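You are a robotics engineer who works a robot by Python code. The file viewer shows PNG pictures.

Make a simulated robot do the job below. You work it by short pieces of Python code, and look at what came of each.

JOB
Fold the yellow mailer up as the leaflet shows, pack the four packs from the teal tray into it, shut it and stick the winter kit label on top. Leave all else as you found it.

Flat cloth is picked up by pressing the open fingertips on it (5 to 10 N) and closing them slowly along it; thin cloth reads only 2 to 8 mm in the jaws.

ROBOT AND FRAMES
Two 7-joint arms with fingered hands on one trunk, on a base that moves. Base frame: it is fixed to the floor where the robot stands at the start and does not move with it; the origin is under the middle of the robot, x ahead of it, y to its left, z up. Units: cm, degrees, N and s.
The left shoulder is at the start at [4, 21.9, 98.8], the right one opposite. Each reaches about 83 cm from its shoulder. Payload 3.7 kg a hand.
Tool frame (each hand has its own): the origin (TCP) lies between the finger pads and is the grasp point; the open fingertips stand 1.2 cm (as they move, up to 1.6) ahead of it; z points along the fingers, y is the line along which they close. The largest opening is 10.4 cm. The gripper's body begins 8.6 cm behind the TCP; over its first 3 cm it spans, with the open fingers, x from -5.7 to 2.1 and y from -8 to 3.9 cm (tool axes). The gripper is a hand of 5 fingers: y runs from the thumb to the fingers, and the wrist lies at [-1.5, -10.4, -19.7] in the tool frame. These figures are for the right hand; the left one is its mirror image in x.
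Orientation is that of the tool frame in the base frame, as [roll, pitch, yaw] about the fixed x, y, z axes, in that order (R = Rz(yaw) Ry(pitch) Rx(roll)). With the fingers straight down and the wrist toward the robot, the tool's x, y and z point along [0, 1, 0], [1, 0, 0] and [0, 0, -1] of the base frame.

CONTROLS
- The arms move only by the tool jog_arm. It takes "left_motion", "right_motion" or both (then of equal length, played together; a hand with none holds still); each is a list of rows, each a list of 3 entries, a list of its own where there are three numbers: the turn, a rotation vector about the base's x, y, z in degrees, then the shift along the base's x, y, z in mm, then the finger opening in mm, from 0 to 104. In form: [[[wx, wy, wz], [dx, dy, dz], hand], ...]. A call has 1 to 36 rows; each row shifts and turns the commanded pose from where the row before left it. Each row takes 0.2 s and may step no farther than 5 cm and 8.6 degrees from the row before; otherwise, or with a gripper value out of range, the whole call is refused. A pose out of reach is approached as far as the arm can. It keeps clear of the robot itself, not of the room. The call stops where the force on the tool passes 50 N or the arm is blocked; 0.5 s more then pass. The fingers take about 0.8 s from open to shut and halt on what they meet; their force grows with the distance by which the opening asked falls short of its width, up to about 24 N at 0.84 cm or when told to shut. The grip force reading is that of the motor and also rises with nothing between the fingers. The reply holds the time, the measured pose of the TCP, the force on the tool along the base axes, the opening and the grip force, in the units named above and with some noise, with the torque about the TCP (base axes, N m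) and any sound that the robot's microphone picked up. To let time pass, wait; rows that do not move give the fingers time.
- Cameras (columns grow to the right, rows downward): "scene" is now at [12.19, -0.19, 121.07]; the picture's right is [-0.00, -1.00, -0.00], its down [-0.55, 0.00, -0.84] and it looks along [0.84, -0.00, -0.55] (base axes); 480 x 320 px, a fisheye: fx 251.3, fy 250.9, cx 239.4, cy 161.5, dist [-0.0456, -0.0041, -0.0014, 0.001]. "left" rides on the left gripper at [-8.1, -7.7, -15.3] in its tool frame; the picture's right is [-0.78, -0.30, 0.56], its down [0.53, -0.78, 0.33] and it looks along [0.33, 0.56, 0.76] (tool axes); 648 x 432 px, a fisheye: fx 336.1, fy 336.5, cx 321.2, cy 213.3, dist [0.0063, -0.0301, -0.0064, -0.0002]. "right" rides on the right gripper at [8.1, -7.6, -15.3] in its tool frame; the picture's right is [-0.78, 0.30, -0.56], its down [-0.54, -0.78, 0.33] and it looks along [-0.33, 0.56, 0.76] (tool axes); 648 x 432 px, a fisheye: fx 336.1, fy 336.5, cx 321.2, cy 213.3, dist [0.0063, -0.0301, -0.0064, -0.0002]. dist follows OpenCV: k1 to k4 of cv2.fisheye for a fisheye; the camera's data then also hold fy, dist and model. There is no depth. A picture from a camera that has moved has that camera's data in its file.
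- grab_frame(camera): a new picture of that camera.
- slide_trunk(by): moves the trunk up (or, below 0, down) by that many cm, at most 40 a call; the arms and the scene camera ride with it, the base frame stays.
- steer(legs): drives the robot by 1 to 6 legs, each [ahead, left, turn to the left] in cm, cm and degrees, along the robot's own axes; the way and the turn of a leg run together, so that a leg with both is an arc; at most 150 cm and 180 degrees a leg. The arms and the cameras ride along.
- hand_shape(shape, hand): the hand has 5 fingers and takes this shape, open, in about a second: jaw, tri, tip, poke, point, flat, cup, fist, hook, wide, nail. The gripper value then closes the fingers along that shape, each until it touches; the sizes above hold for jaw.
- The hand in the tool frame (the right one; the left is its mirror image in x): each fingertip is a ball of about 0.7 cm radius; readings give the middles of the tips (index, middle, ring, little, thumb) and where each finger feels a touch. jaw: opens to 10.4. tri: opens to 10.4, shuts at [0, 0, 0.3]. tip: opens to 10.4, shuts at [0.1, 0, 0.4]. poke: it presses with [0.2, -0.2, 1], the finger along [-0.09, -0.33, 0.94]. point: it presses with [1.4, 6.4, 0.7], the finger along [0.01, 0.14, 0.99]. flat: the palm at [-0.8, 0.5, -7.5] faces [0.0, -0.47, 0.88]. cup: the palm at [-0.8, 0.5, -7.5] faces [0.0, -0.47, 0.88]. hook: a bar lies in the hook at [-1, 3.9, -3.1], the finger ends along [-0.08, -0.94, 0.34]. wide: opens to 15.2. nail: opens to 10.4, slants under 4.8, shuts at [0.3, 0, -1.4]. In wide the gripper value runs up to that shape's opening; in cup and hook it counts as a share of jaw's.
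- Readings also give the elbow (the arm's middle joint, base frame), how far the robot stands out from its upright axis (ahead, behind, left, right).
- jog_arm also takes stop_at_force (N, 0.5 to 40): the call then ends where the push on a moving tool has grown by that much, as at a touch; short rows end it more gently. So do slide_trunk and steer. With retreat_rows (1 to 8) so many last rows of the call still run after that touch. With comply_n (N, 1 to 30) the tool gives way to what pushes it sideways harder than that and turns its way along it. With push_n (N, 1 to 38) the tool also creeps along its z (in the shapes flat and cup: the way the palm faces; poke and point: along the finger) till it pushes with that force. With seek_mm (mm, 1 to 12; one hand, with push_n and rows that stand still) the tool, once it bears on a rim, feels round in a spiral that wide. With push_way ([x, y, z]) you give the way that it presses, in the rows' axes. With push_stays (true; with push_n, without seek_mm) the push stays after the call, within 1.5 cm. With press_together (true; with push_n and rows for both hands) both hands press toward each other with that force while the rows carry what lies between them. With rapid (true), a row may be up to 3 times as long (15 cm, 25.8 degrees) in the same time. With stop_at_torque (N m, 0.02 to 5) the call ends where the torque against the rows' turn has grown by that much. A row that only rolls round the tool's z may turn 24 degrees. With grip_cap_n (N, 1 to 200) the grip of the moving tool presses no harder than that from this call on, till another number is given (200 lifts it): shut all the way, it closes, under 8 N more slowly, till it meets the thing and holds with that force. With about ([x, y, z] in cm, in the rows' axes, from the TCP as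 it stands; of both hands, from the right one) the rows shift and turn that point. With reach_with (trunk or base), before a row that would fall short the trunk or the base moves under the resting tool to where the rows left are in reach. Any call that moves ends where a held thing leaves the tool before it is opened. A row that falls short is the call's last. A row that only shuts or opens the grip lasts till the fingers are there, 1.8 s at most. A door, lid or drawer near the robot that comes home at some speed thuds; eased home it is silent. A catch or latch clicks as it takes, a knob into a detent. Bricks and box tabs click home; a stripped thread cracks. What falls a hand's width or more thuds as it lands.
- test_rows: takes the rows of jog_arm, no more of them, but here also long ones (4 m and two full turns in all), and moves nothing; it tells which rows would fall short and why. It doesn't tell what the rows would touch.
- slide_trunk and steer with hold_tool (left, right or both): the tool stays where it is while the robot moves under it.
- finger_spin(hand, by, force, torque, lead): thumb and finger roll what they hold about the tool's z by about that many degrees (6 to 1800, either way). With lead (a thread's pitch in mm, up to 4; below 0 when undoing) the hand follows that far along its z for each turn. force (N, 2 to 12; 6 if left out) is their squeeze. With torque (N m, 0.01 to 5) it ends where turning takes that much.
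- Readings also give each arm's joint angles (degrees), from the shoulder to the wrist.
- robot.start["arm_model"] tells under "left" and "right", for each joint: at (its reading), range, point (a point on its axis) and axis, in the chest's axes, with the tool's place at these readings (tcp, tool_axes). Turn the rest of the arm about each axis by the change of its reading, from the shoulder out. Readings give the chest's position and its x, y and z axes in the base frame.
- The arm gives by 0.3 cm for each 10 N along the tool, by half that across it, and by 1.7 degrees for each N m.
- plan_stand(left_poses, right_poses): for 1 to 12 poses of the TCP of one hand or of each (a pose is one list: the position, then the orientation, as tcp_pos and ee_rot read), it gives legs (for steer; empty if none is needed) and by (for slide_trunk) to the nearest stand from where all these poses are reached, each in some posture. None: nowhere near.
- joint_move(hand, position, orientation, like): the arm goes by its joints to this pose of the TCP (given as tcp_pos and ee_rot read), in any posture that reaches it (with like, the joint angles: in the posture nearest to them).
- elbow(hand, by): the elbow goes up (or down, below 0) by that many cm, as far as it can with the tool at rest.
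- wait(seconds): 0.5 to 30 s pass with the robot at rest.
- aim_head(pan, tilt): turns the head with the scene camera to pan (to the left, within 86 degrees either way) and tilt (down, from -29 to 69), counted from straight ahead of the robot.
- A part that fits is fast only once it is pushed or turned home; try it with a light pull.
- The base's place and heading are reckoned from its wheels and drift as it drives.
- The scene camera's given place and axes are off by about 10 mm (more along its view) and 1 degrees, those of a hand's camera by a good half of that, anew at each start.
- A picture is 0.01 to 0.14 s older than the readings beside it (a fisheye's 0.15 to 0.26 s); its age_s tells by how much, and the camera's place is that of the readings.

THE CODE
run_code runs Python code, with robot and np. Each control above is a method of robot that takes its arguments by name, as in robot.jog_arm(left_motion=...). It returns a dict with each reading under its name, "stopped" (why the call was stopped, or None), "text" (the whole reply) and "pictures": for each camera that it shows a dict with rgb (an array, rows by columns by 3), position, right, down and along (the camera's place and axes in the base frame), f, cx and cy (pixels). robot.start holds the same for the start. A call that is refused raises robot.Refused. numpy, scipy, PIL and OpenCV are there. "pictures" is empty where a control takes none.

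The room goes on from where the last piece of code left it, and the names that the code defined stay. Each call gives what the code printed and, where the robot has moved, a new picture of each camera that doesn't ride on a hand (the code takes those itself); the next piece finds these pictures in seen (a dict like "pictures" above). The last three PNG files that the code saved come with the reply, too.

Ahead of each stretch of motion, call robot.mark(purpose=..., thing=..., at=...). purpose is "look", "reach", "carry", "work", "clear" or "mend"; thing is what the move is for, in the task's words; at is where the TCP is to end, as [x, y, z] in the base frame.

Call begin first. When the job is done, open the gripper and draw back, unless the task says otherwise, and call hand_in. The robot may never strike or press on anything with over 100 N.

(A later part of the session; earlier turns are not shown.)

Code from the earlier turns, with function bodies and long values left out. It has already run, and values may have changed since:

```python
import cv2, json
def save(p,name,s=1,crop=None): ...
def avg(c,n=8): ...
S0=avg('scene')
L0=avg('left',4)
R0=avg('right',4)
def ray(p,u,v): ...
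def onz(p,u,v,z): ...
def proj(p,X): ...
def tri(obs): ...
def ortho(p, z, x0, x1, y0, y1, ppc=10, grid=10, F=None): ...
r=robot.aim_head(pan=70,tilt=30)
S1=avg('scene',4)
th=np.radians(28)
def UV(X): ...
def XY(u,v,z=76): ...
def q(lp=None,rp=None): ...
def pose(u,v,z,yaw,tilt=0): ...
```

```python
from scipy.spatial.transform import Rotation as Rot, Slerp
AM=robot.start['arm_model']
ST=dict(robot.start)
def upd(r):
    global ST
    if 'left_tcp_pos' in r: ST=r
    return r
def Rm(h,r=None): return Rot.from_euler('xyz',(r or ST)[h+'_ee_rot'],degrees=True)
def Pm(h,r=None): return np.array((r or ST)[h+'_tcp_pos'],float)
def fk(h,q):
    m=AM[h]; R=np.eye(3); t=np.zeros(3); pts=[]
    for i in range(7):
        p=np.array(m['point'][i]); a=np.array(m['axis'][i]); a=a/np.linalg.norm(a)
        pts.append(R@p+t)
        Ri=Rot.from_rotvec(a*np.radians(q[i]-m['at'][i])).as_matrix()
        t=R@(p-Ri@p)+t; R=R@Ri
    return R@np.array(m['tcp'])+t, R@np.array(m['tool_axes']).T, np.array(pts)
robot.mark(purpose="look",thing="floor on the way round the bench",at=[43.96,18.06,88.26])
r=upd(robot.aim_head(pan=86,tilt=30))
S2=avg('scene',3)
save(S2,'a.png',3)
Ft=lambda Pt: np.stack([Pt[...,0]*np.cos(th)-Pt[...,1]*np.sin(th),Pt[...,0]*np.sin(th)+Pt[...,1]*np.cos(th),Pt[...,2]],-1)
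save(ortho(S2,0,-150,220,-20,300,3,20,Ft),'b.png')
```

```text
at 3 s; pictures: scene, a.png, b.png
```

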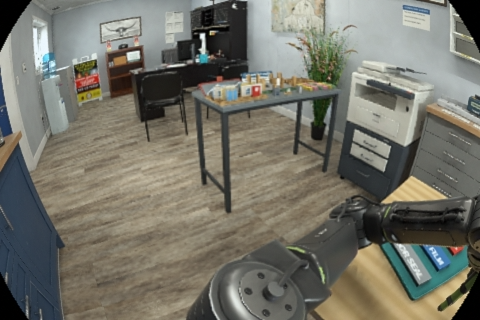

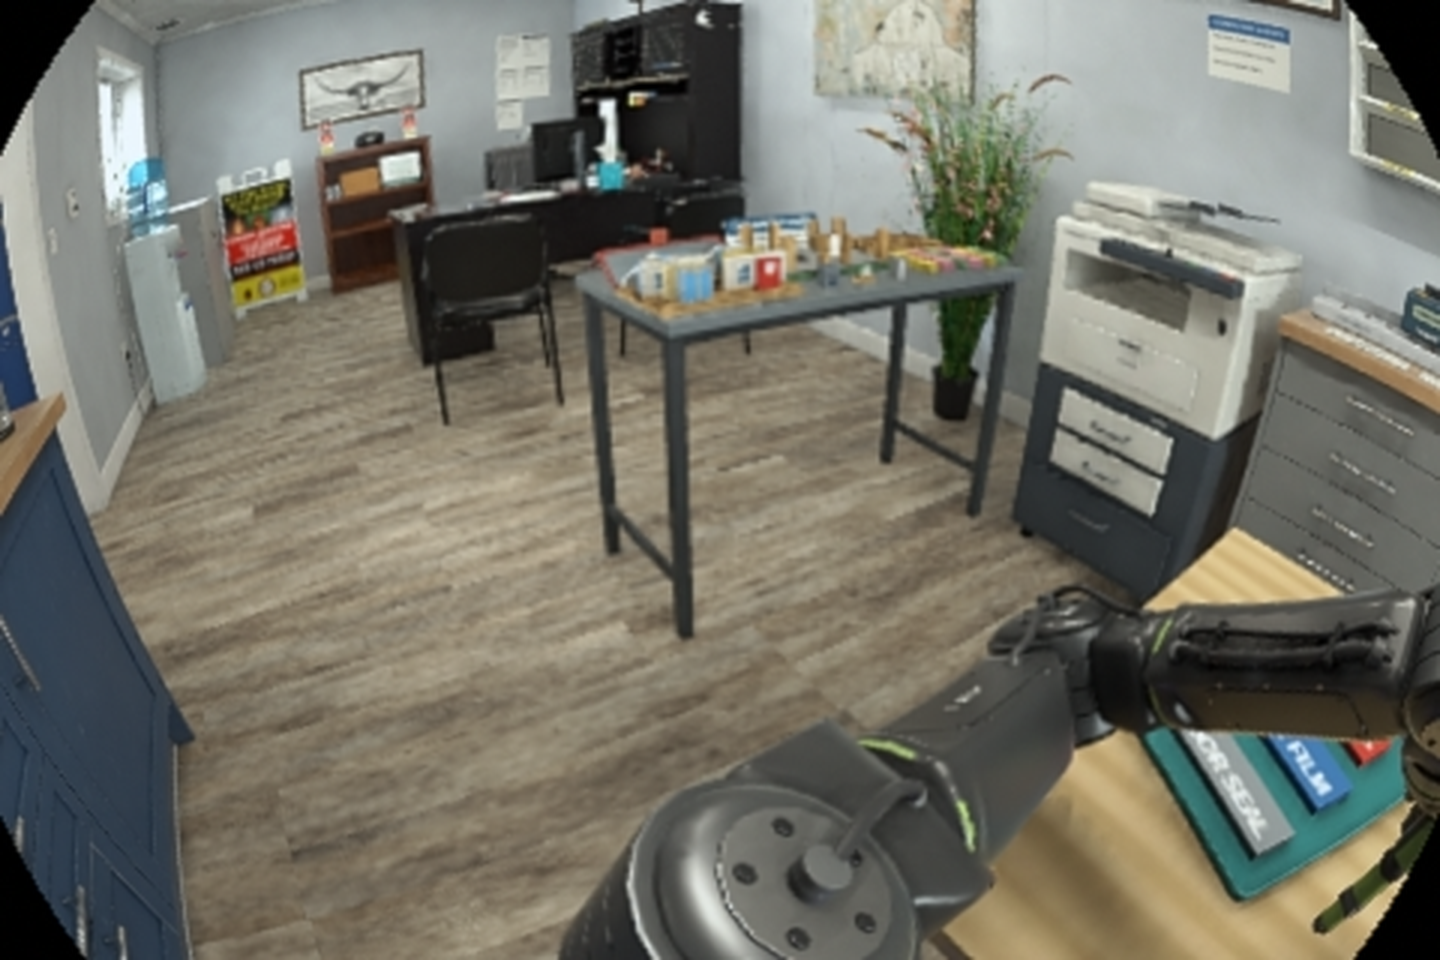

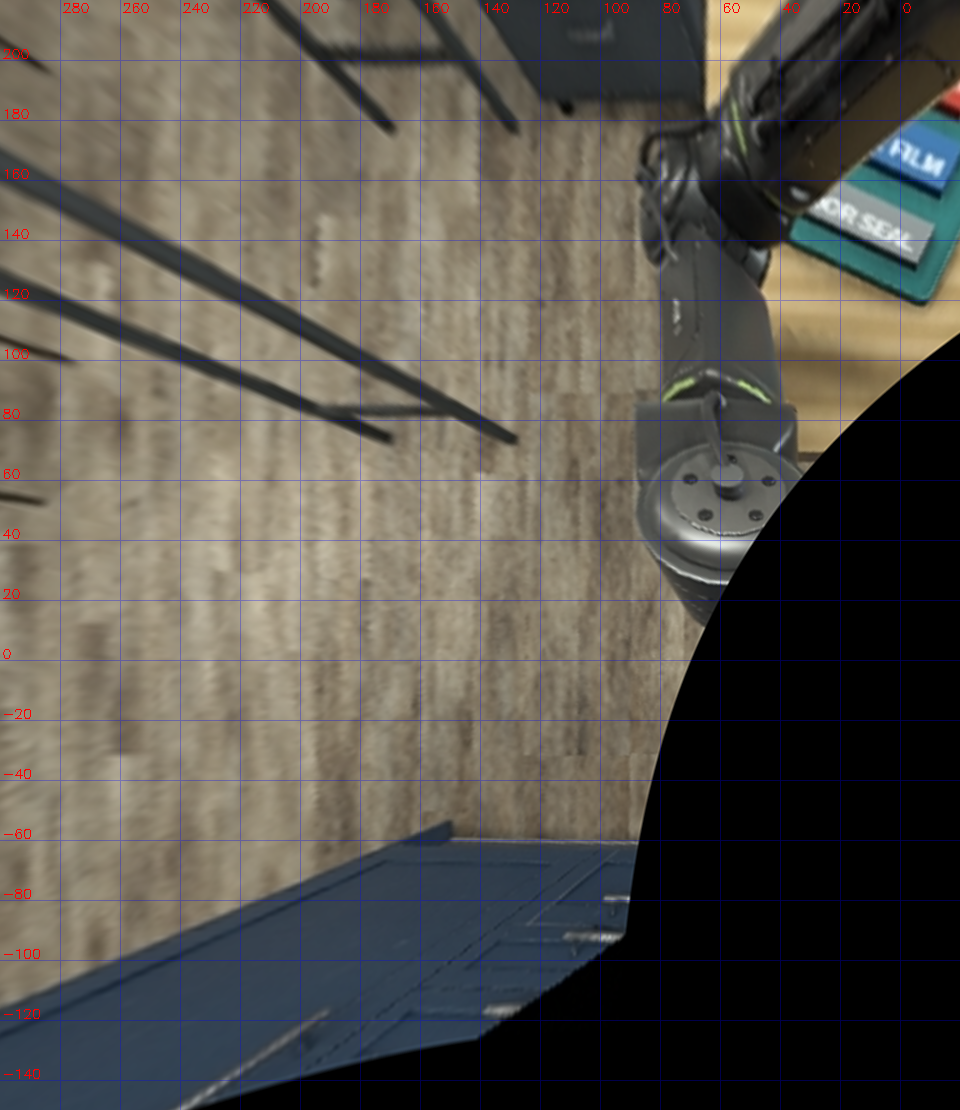

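```python
for (u,v) in [(63,400),(3,512)]: print(UV(onz(S2,u/3,v/3,90)))
OPEN={'left':104,'right':104}
def brief(r):
    s='t=%.1f stopped=%s'%(r['time'],r['stopped'])
    for h in ('left','right'):
        s+='\n %s p=%s r=%s F=%s w=%s g=%s q=%s el=%s'%(h[0],r[h+'_tcp_pos'],r[h+'_ee_rot'],r[h+'_ft_force'],r[h+'_gripper_width'],r[h+'_finger_force'],r[h+'_joint angles'],r[h+'_elbow'])
    known=('time','left_','right_','trunk travel','robot x','stands out','chest ','head pan')
    for l in r['text'].split('\n'):
        if not l.startswith(known) or 'touch' in l: s+='\n ! '+l
    print(s)
def seg_n(p0,R0,p1,R1,v,w): 
    return max(1,int(np.ceil(max(np.linalg.norm(p1-p0)/v,np.degrees((R1*R0.inv()).magnitude())/w)-1e-6)))
def mkrows(h,wps,ns,p0=None,R0=None):
    p=Pm(h) if p0 is None else np.array(p0,float); R=Rm(h) if R0 is None else R0; o=OPEN[h]; rows=[]
    for (p1,R1,o1),n in zip(wps,ns):
        p1=p if p1 is None else np.array(p1,float); R1=R if R1 is None else R1; o1=o if o1 is None else o1
        rv=np.degrees((R1*R.inv()).as_rotvec())/n; d=(p1-p)*10/n
        for i in range(n): rows.append([[float(a) for a in rv],[float(a) for a in d],float(o+(o1-o)*(i+1)/n)])
        p,R,o=p1,R1,o1
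    return rows
def count(h,wps,v,w):
    p=Pm(h);R=Rm(h);ns=[]
    for p1,R1,o1 in wps:
        p1=p if p1 is None else np.array(p1,float); R1=R if R1 is None else R1
        ns.append(seg_n(p,R,p1,R1,v,w)); p,R=p1,R1
    return ns
def plan(left=None,right=None,v=3.5,w=7.5,ns=None):
    W={h:x for h,x in (('left',left),('right',right)) if x}
    N={h:count(h,x,v,w) for h,x in W.items()}
    if ns is not None: N={h:list(ns) for h in W}
    elif len(W)==2 and len(left)==len(right):
        m=[max(a,b) for a,b in zip(N['left'],N['right'])]; N={'left':m,'right':m}
    rows={h:mkrows(h,W[h],N[h]) for h in W}
    L=max(len(x) for x in rows.values())
    for h in rows:
        while len(rows[h])<L: rows[h].append([[0,0,0],[0,0,0],rows[h][-1][2]])
    return rows
def play(rows,quiet=False,**kw):
    L=len(next(iter(rows.values()))); k=int(np.ceil(L/36)); c=int(np.ceil(L/k))
    for i in range(0,L,c):
        r=upd(robot.jog_arm(**{h+'_motion':x[i:i+c] for h,x in rows.items()},**kw))
        for h,x in rows.items(): OPEN[h]=x[i:i+c][-1][2]
        if r['stopped']: break
    if not quiet: brief(r)
    return r
def go(left=None,right=None,v=3.5,w=7.5,ns=None,quiet=False,**kw):
    return play(plan(left,right,v,w,ns),quiet,**kw)
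def test(left=None,right=None,v=3.5,w=7.5):
    rows=plan(left,right,v,w)
    if len(next(iter(rows.values())))>36: rows=plan(left,right,400,170)
    print(robot.test_rows(**{h+'_motion':x for h,x in rows.items()})['text'])
DOWN=Rot.from_euler('xyz',[180,0,90],degrees=True)
robot.mark(purpose="reach",thing="yellow mailer",at=[41,-19,103])
r=upd(robot.slide_trunk(by=15)); print(r['stands out'],r['chest position'])
test(right=[([41,-19,103],DOWN,None)])
r=go(right=[([41,-19,103],DOWN,None)])
print(r['stands out'])
R1=avg('right',6)
save(R1,'a.png',2)
```

```text
[-45.  140.2  90. ]
[-43.   95.8  90. ]
[51.7, 35.9, 49.3, 60.8] [0.18, -0.03, 113.84]
every row is in reach
right fingertips at the last pose, as now bent (base frame): [[46.6, -18.2, 102.9], [46.7, -19.9, 102.8], [46.7, -21.6, 103.2], [46.5, -23.1, 105.1], [34.9, -18.8, 103.0]]
t=8.5 stopped=None
 l p=[44.04, 18.26, 103.1] r=[-179.9, -0.2, 89.9] F=[-0.5, 0.1, -0.9] w=10.38 g=0.0 q=[64.9, 41.0, -38.6, 126.9, 54.4, -113.8, 57.3] el=[27.3, 41.7, 104.85]
 r p=[41.12, -18.62, 103.14] r=[-179.9, -0.1, 89.9] F=[-0.2, -0.5, 0.2] w=10.37 g=0.0 q=[77.0, 52.1, -53.2, 133.2, 64.9, -104.4, 68.1] el=[24.35, -46.13, 110.45]
 ! right joints allow a turn about the tool's z of: [130.0, -230.0]
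[51.7, 35.9, 49.4, 53.3]
at 9 s; pictures: scene, a.png
```

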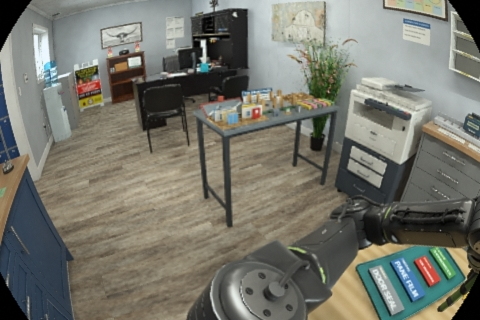

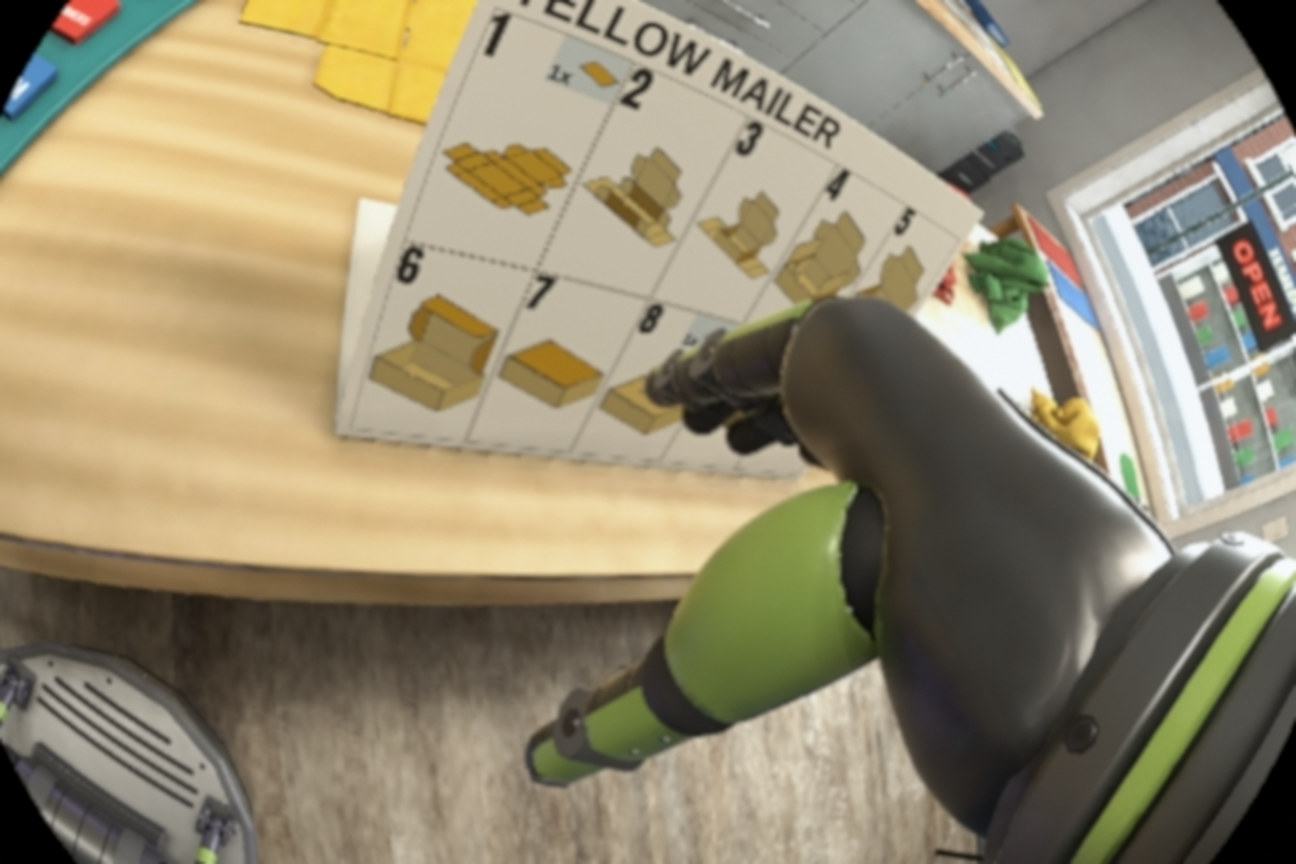

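```python
TR,_=tri([(S0,1103/3,267/3),(R1,985/2,214/2)]); BL,_=tri([(S0,845/3,711/3),(R1,336/2,435/2),(L0,1218/2,174/2)]); BR,_=tri([(S0,1153/3,551/3),(R0,551/2,156/2),(R1,800/2,478/2)])
print(TR,BL,BR,UV(TR),UV(BL),UV(BR))
def planeview(p,O,ex,ey,w,h,ppc=30):
    a,b=np.meshgrid(np.arange(0,w,1/ppc),np.arange(h,0,-1/ppc))
    Pt=O+a[...,None]*ex+b[...,None]*ey
    uv=proj(p,Pt).astype(np.float32)
    return cv2.remap(p['rgb'],uv[...,0],uv[...,1],cv2.INTER_CUBIC)
ex=(BR-BL)/np.linalg.norm(BR-BL); ey=(TR-BR); ey-=ex*(ey@ex); ey/=np.linalg.norm(ey)
def sharp(im,s=4,a=1.0):
    f=im.astype(np.float32); return np.clip(f+a*(f-cv2.GaussianBlur(f,(0,0),s)),0,255).astype(np.uint8)
save(sharp(planeview(R1,BL-ex-ey,ex,ey,44,33,32),6,1.3),'a.png')
save(sharp(planeview(S0,BL-ex-ey,ex,ey,44,33,32),6,0.8),'b.png')
save(sharp(planeview(R0,BL+20*ex-ey,ex,ey,24,14,50),6,0.8),'c.png')
```

```text
[ 91.83 -45.63  99.92] [48.58 -9.35 77.54] [ 67.7  -45.9   77.38] [ 59.7 -83.4  99.9] [ 38.5 -31.1  77.5] [ 38.2 -72.3  77.4]
at 9 s; pictures: a.png, b.png, c.png
```

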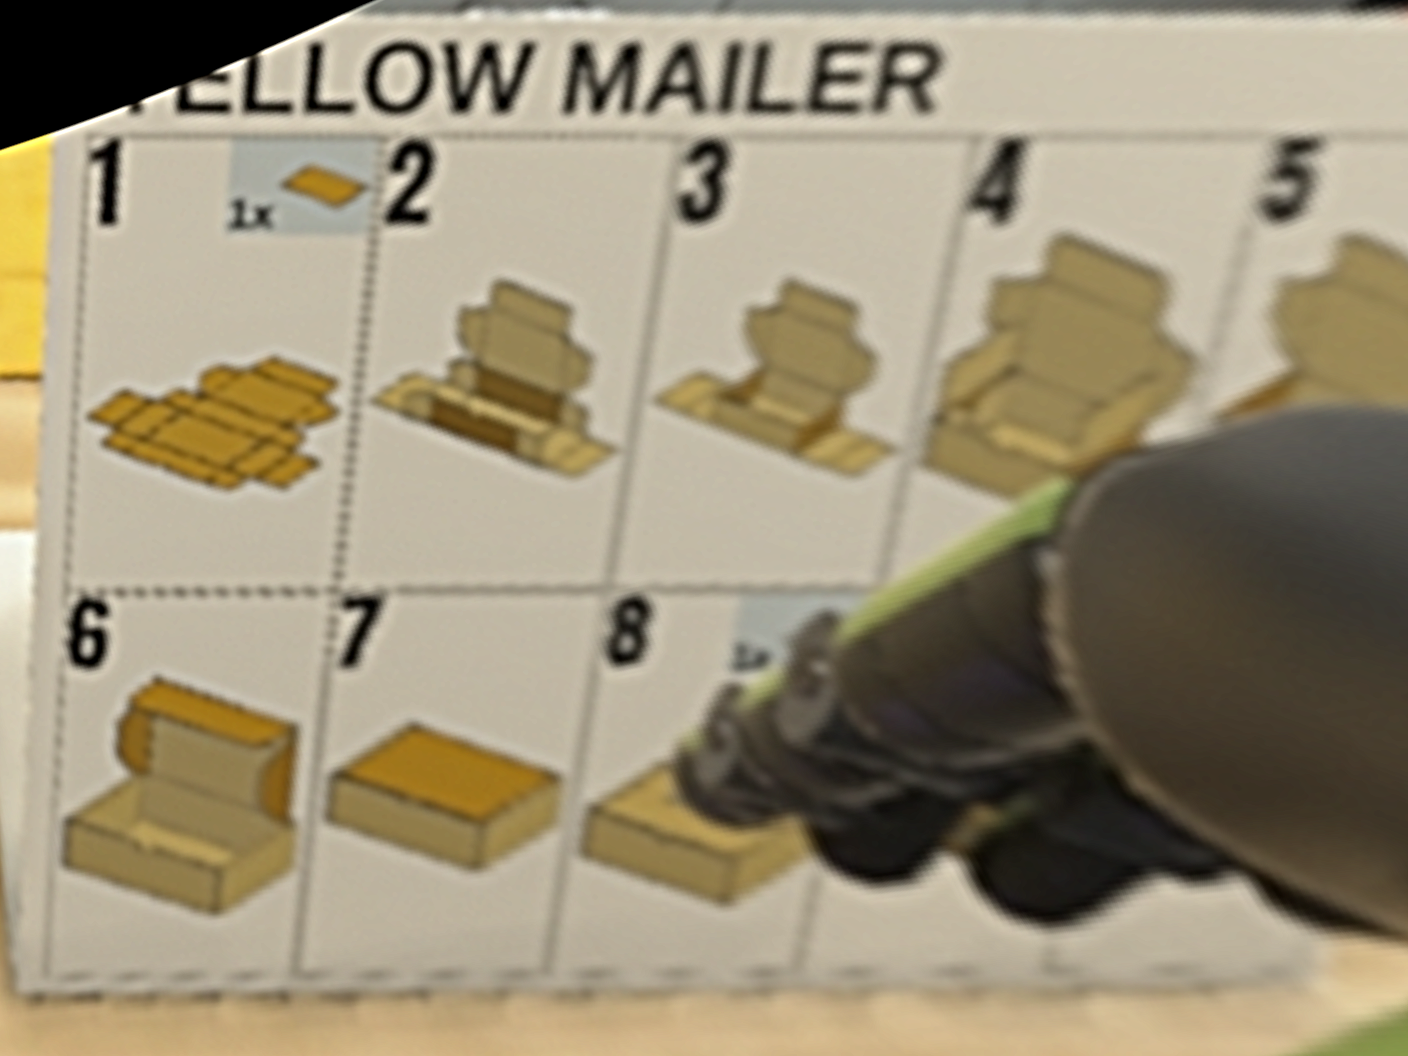

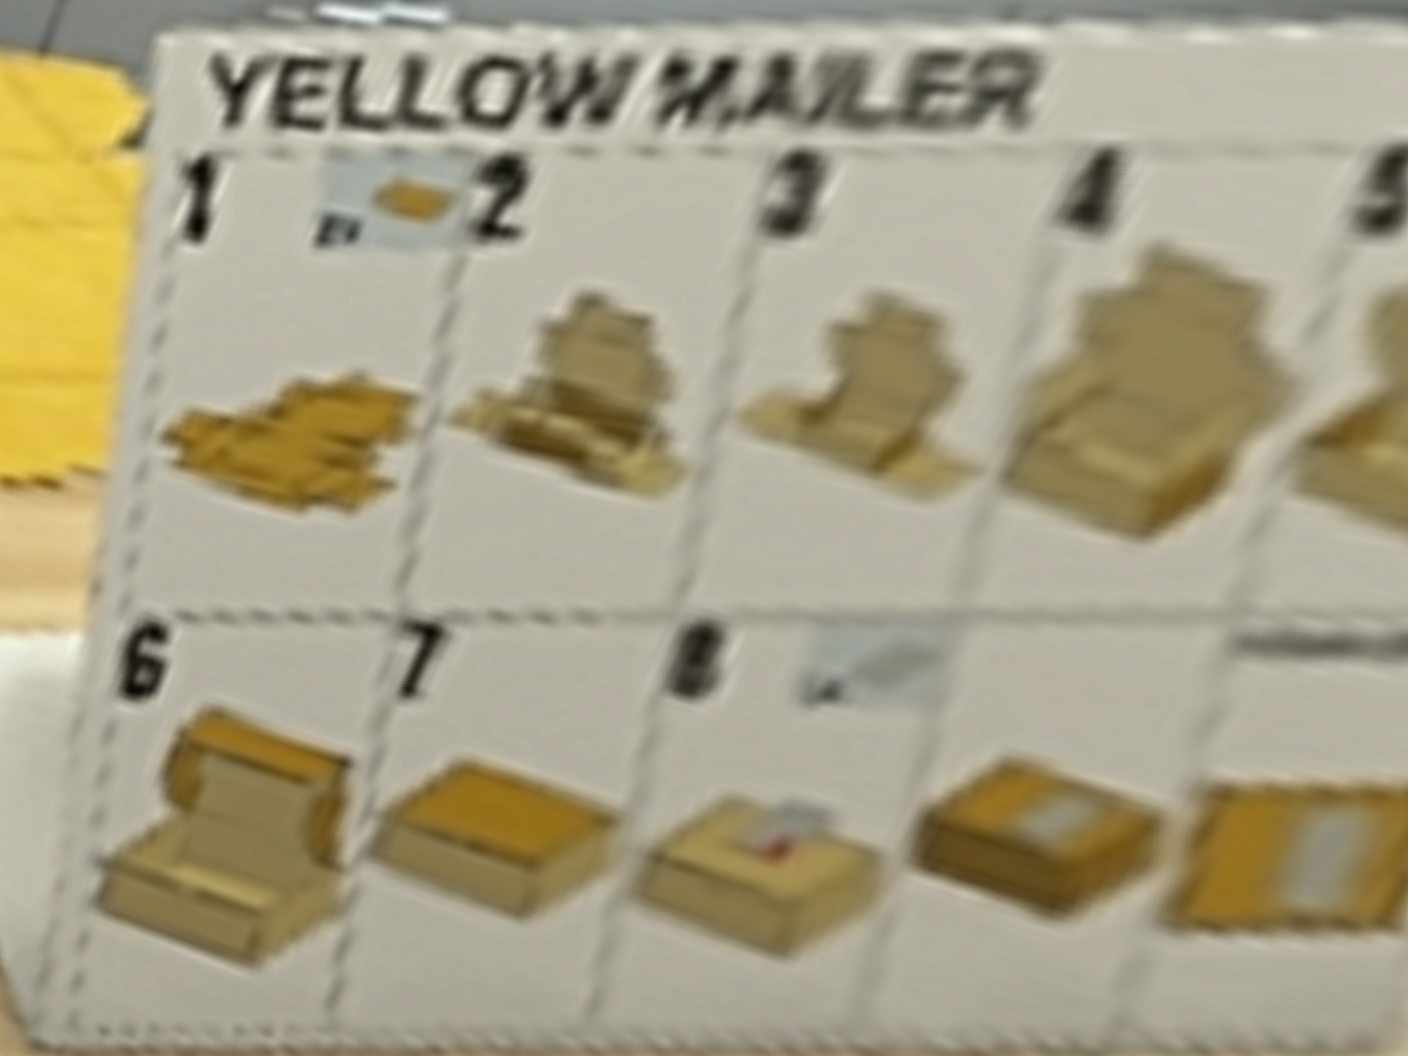

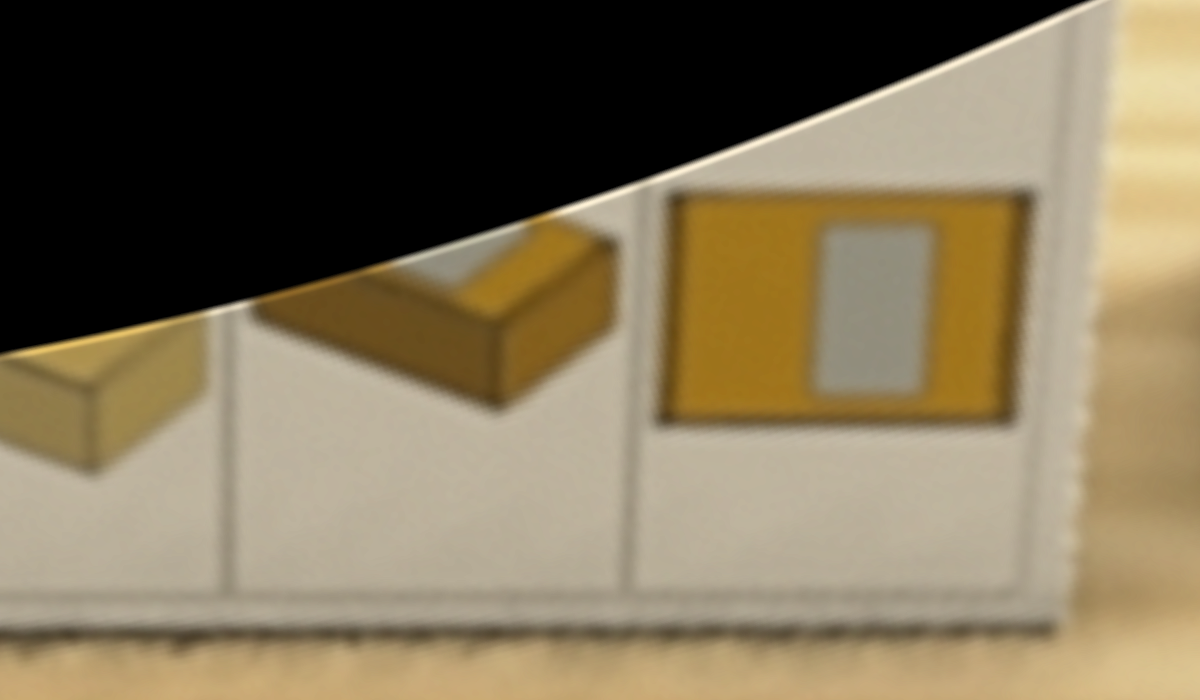

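```python
def leg(a,b):
    # a,b = (x,y,heading deg) in one frame -> constant twist leg
    d=np.array(b[:2],float)-a[:2]; h=np.radians(a[2]); t=np.radians(b[2]-a[2])
    l=np.array([np.cos(h)*d[0]+np.sin(h)*d[1],-np.sin(h)*d[0]+np.cos(h)*d[1]])
    if abs(t)>1e-6:
        V=np.array([[np.sin(t),-(1-np.cos(t))],[1-np.cos(t),np.sin(t)]])/t; l=np.linalg.solve(V,l)
    return [round(float(l[0]),2),round(float(l[1]),2),round(float(b[2]-a[2]),2)]
def here():
    x,y,h=ST['robot x, y, heading']; p=UV([x,y,0]); return (p[0],p[1],h-28)
W=[here(),(-2,31,0),(30,63,-90),(92,63,-90)]
legs=[leg(a,b) for a,b in zip(W,W[1:])]; print(legs)
robot.mark(purpose="reach",thing="yellow mailer",at=[float(a) for a in XY(73,21,103)])
upd(robot.aim_head(pan=15,tilt=35))
r=upd(robot.steer(legs=legs)); brief(r); print(here(),r['stands out'])
S3=avg('scene',4); save(S3,'a.png',3)
save(ortho(S3,77,20,200,-130,60,6,10,Ft),'b.png')
```

```text
[[-9.49, 29.8, 28.3], [0.0, 50.27, -90.0], [0.0, 62.0, 0.0]]
t=19.7 stopped=None
 l p=[88.14, 69.31, 103.3] r=[-179.8, -0.1, 29.0] F=[0.2, 0.2, -0.4] w=10.38 g=0.0 q=[64.9, 41.0, -38.5, 127.0, 54.5, -113.9, 57.3] el=[100.58, 95.65, 104.62]
 r p=[54.36, 54.24, 103.19] r=[179.9, 0.2, 29.0] F=[-0.8, -0.4, -0.4] w=10.37 g=0.0 q=[77.1, 52.0, -53.2, 133.3, 64.9, -104.7, 68.1] el=[22.6, 55.67, 110.46]
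 ! cut short: leg 2
(np.float64(91.4), np.float64(63.9), -89.1) [51.7, 35.9, 49.3, 53.4]
at 20 s; pictures: scene, a.png, b.png
```

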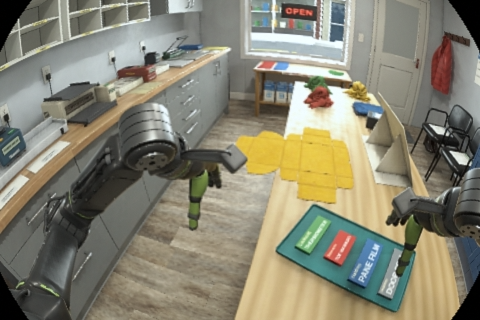

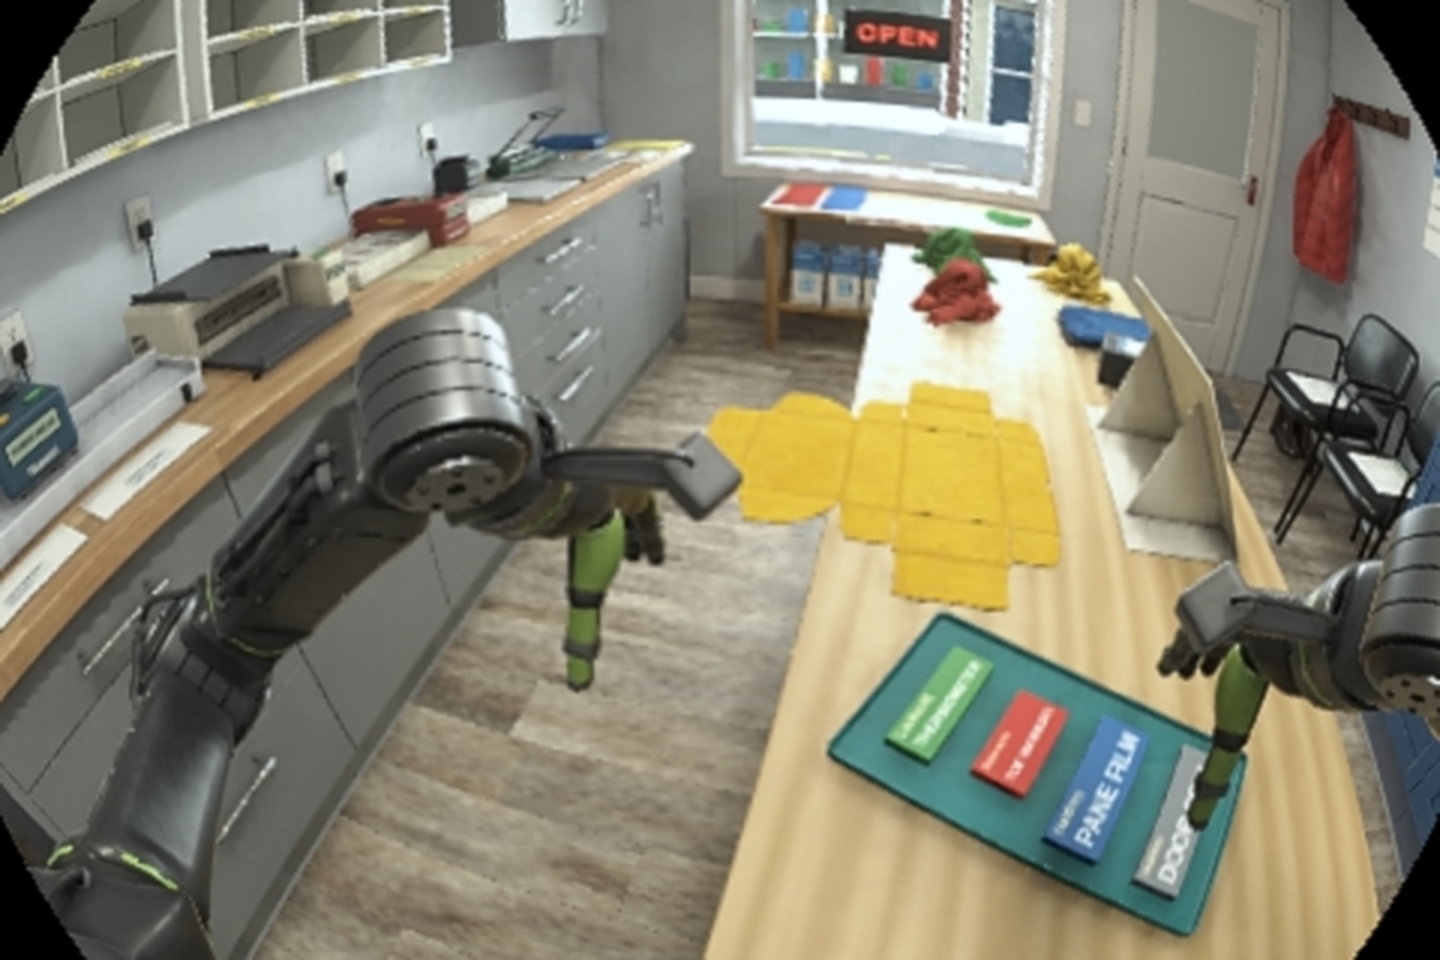

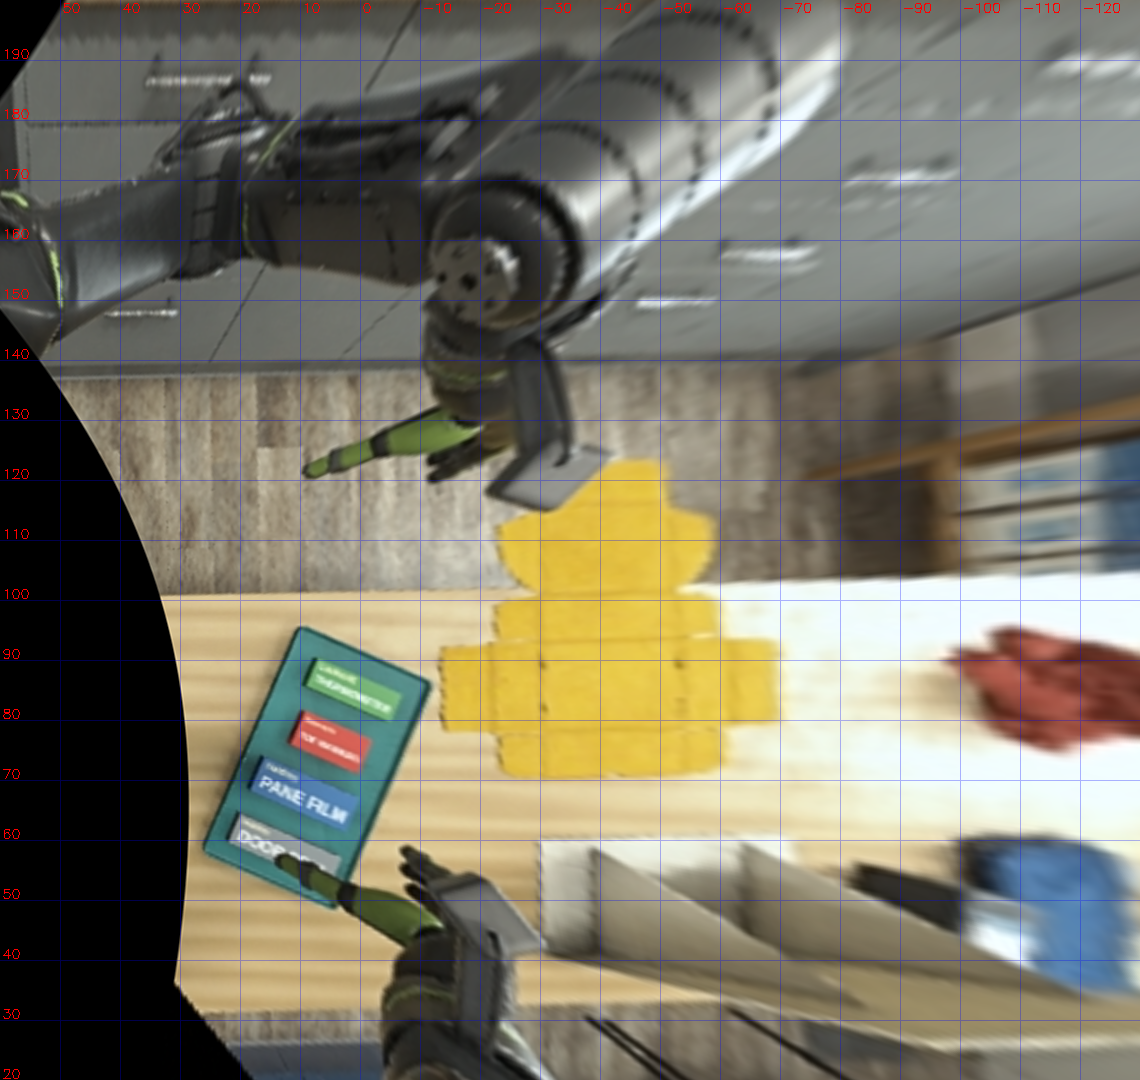

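```python
print(r['text'])
L3=avg('left',4); R3=avg('right',4)
save(L3,'a.png',2); save(R3,'b.png',2)
for n,obs in {'tray FR':[(S0,473/3,477/3),(L0,492/2,210/2),(S3,943/3,614/3)],'side inner front':[(S0,515/3,516/3),(L0,573/2,207/2),(S3,1007/3,610/3),(R1,241/2,22/2)],'side inner back':[(S0,489/3,458/3),(L0,489/2,178/2),(S3,892/3,595/3)],'leaf base':[(S0,728/3,572/3),(L0,902/2,76/2),(S3,1128/3,549/3),(R1,359/2,199/2)],'tray NR':[(S0,372/3,778/3),(S3,1246/3,756/3)]}.items():
    X,e=tri(obs); print(n,UV(X),e)
for (u,v,z) in [(262,955,0),(430,685,0),(600,440,0),(0,700,90),(230,480,90),(480,275,90),(707,955,75),(780,690,75),(820,540,75),(885,245,75)]: print((u,v,z),UV(onz(S3,u/3,v/3,z)))
```

```text
time: 19.7
left_tcp_pos: [88.14, 69.31, 103.3]
left_ee_rot: [-179.8, -0.1, 29.0]
left_ft_force: [0.2, 0.2, -0.4]
left_moment: [-0.01, 0.02, 0.02]
left_gripper_width: 10.38
left_finger_force: 0.0
left_shape: jaw
left_fingertips: [[-0.62, 5.85, 0.29], [1.09, 5.93, 0.43], [2.73, 5.94, -0.01], [4.29, 5.65, -1.84], [-0.08, -5.96, 0.19]]
left_joint angles: [64.9, 41.0, -38.5, 127.0, 54.5, -113.9, 57.3]
left_elbow: [100.58, 95.65, 104.62]
right_tcp_pos: [54.36, 54.24, 103.19]
right_ee_rot: [179.9, 0.2, 29.0]
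right_ft_force: [-0.8, -0.4, -0.4]
right_moment: [-0.03, 0.02, 0.0]
right_gripper_width: 10.37
right_finger_force: 0.0
right_shape: jaw
right_fingertips: [[0.66, 5.76, 0.27], [-1.08, 5.85, 0.47], [-2.84, 5.92, -0.01], [-4.33, 5.74, -1.87], [0.04, -5.94, 0.23]]
right_joint angles: [77.1, 52.0, -53.2, 133.3, 64.9, -104.7, 68.1]
right_elbow: [22.6, 55.67, 110.46]
trunk travel left (down, up): [-37.6, 9.5]
robot x, y, heading: [50.74, 99.3, -61.1]
stands out: [51.7, 35.9, 49.3, 53.4]
chest position: [50.7, 98.8, 113.89]
chest axes: [[0.4845, -0.8748, -0.0017], [0.8748, 0.4845, 0.0011], [-0.0001, -0.0021, 1.0]]
head pan, tilt: [15.0, 34.9]
cut short: leg 2
tray FR [ 85.9 -13.9  76. ] [array([-0.3,  0.2]), array([1.7, 5.1]), array([-0.3, -2.8])]
side inner front [ 77.6 -16.3  75.6] [array([-1.6, -1.4]), array([-1.7,  5.7]), array([ 0.3, -1.7]), array([2.6, 4. ])]
side inner back [ 92.1 -17.   74.6] [array([-0.5, -0.5]), array([2.5, 4.4]), array([-0.2, -2.3])]
leaf base [ 58.6 -31.9  75.9] [array([-2.1, -1.4]), array([-4.5,  5.9]), array([ 0.9, -0.9]), array([5. , 5.5])]
tray NR [47.8  3.7 76.1] [array([-0.2,  0.3]), array([-0.1, -0.2])]
(262, 955, 0) [190.2  48.    0. ]
(430, 685, 0) [191.6 -34.    0. ]
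(600, 440, 0) [ 194.7 -149.5    0. ]
(0, 700, 90) [176.3  49.6  90. ]
(230, 480, 90) [173.1   5.   90. ]
(480, 275, 90) [177.9 -68.3  90. ]
(707, 955, 75) [100.7  32.4  75. ]
(780, 690, 75) [101.8   2.1  75. ]
(820, 540, 75) [102.2 -23.5  75. ]
(885, 245, 75) [ 105.1 -160.9   75. ]
at 20 s; pictures: a.png, b.png
```

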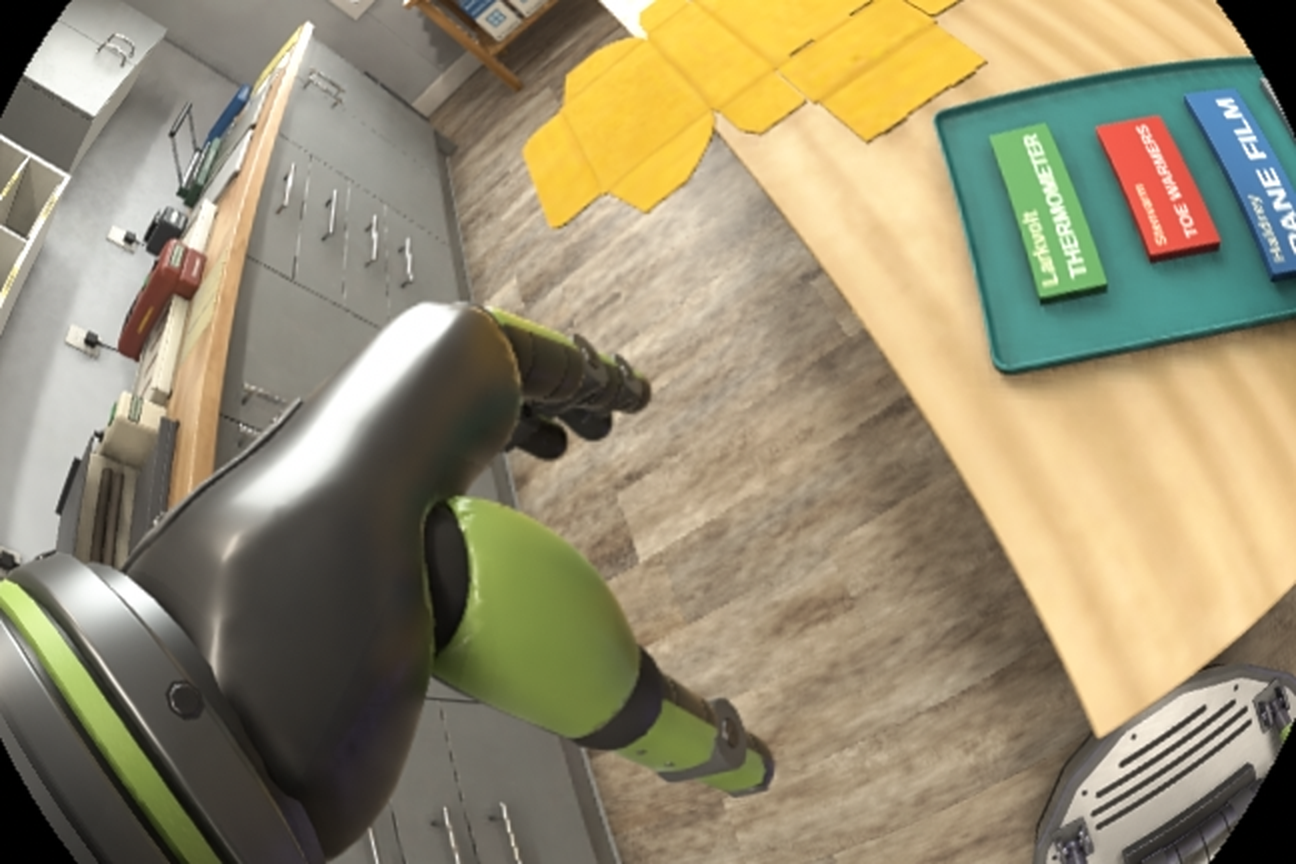

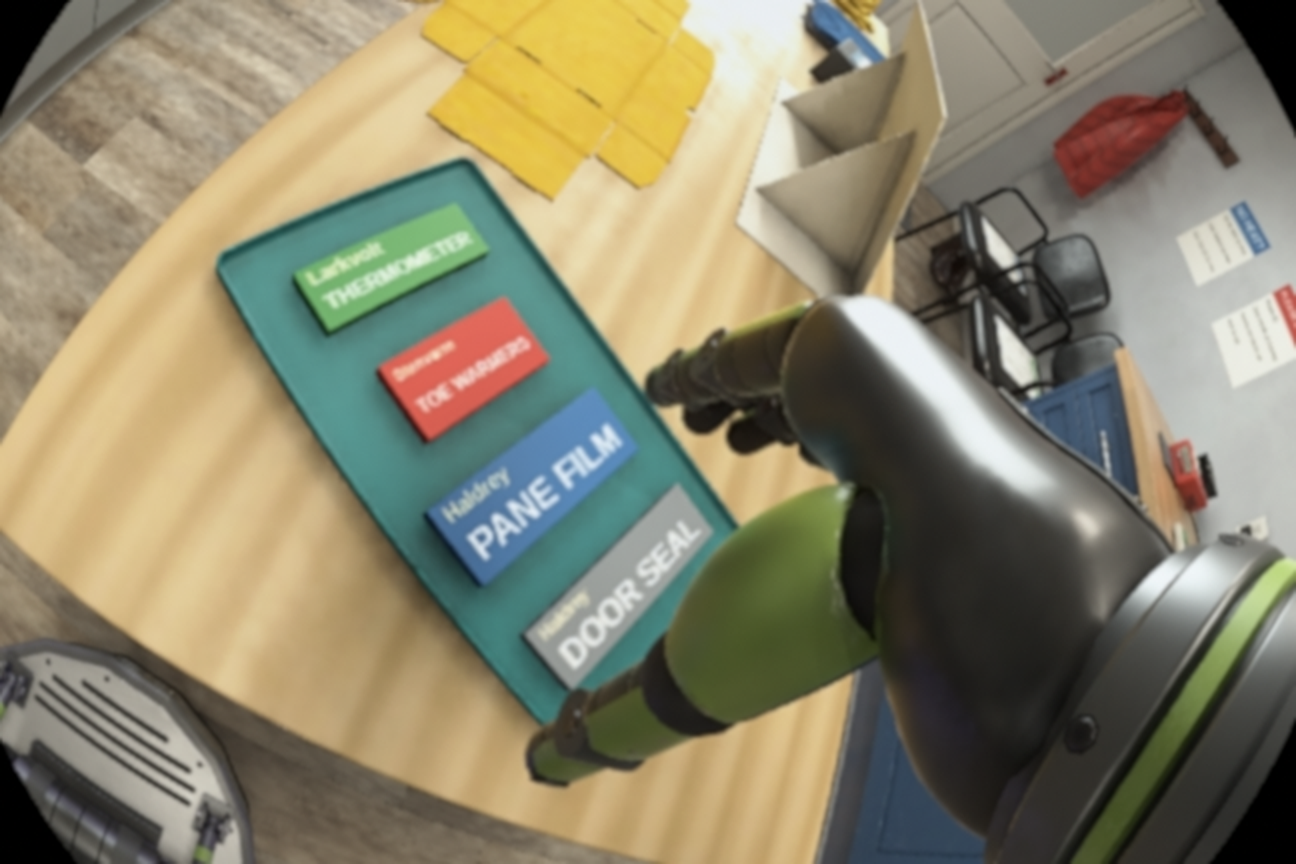

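```python
W=[here(),(101,63,-92),(134,29,-180),(134.5,-17,-180)]
legs=[leg(a,b) for a,b in zip(W,W[1:])]; print(legs)
robot.mark(purpose="reach",thing="yellow mailer",at=[float(a) for a in XY(92,-36,103)])
r=upd(robot.steer(legs=legs)); brief(r); print(here(),r['stands out'])
upd(robot.aim_head(pan=22,tilt=56))
S4=avg('scene',4); L4=avg('left',4); R4=avg('right',4)
save(S4,'a.png',3); save(L4,'b.png',2); save(R4,'c.png',2)
```

```text
[[0.81, 9.61, -2.9], [-0.13, 52.38, -88.0], [-0.5, 46.0, 0.0]]
t=27.1 stopped=None
 l p=[103.07, 12.11, 103.22] r=[-179.8, 0.0, -57.5] F=[-0.4, 0.9, -1.0] w=10.38 g=0.0 q=[64.9, 41.0, -38.5, 127.0, 54.5, -113.9, 57.3] el=[130.18, 1.24, 104.67]
 r p=[85.81, 44.74, 103.18] r=[179.9, 0.3, -57.5] F=[0.2, 0.3, -0.3] w=10.37 g=0.0 q=[77.1, 52.0, -53.2, 133.3, 64.9, -104.7, 68.2] el=[85.23, 76.41, 110.29]
 ! cut short: leg 2
(np.float64(139.1), np.float64(-16.0), -175.6) [51.6, 35.9, 49.3, 53.4]
at 28 s; pictures: scene, a.png, b.png, c.png
```

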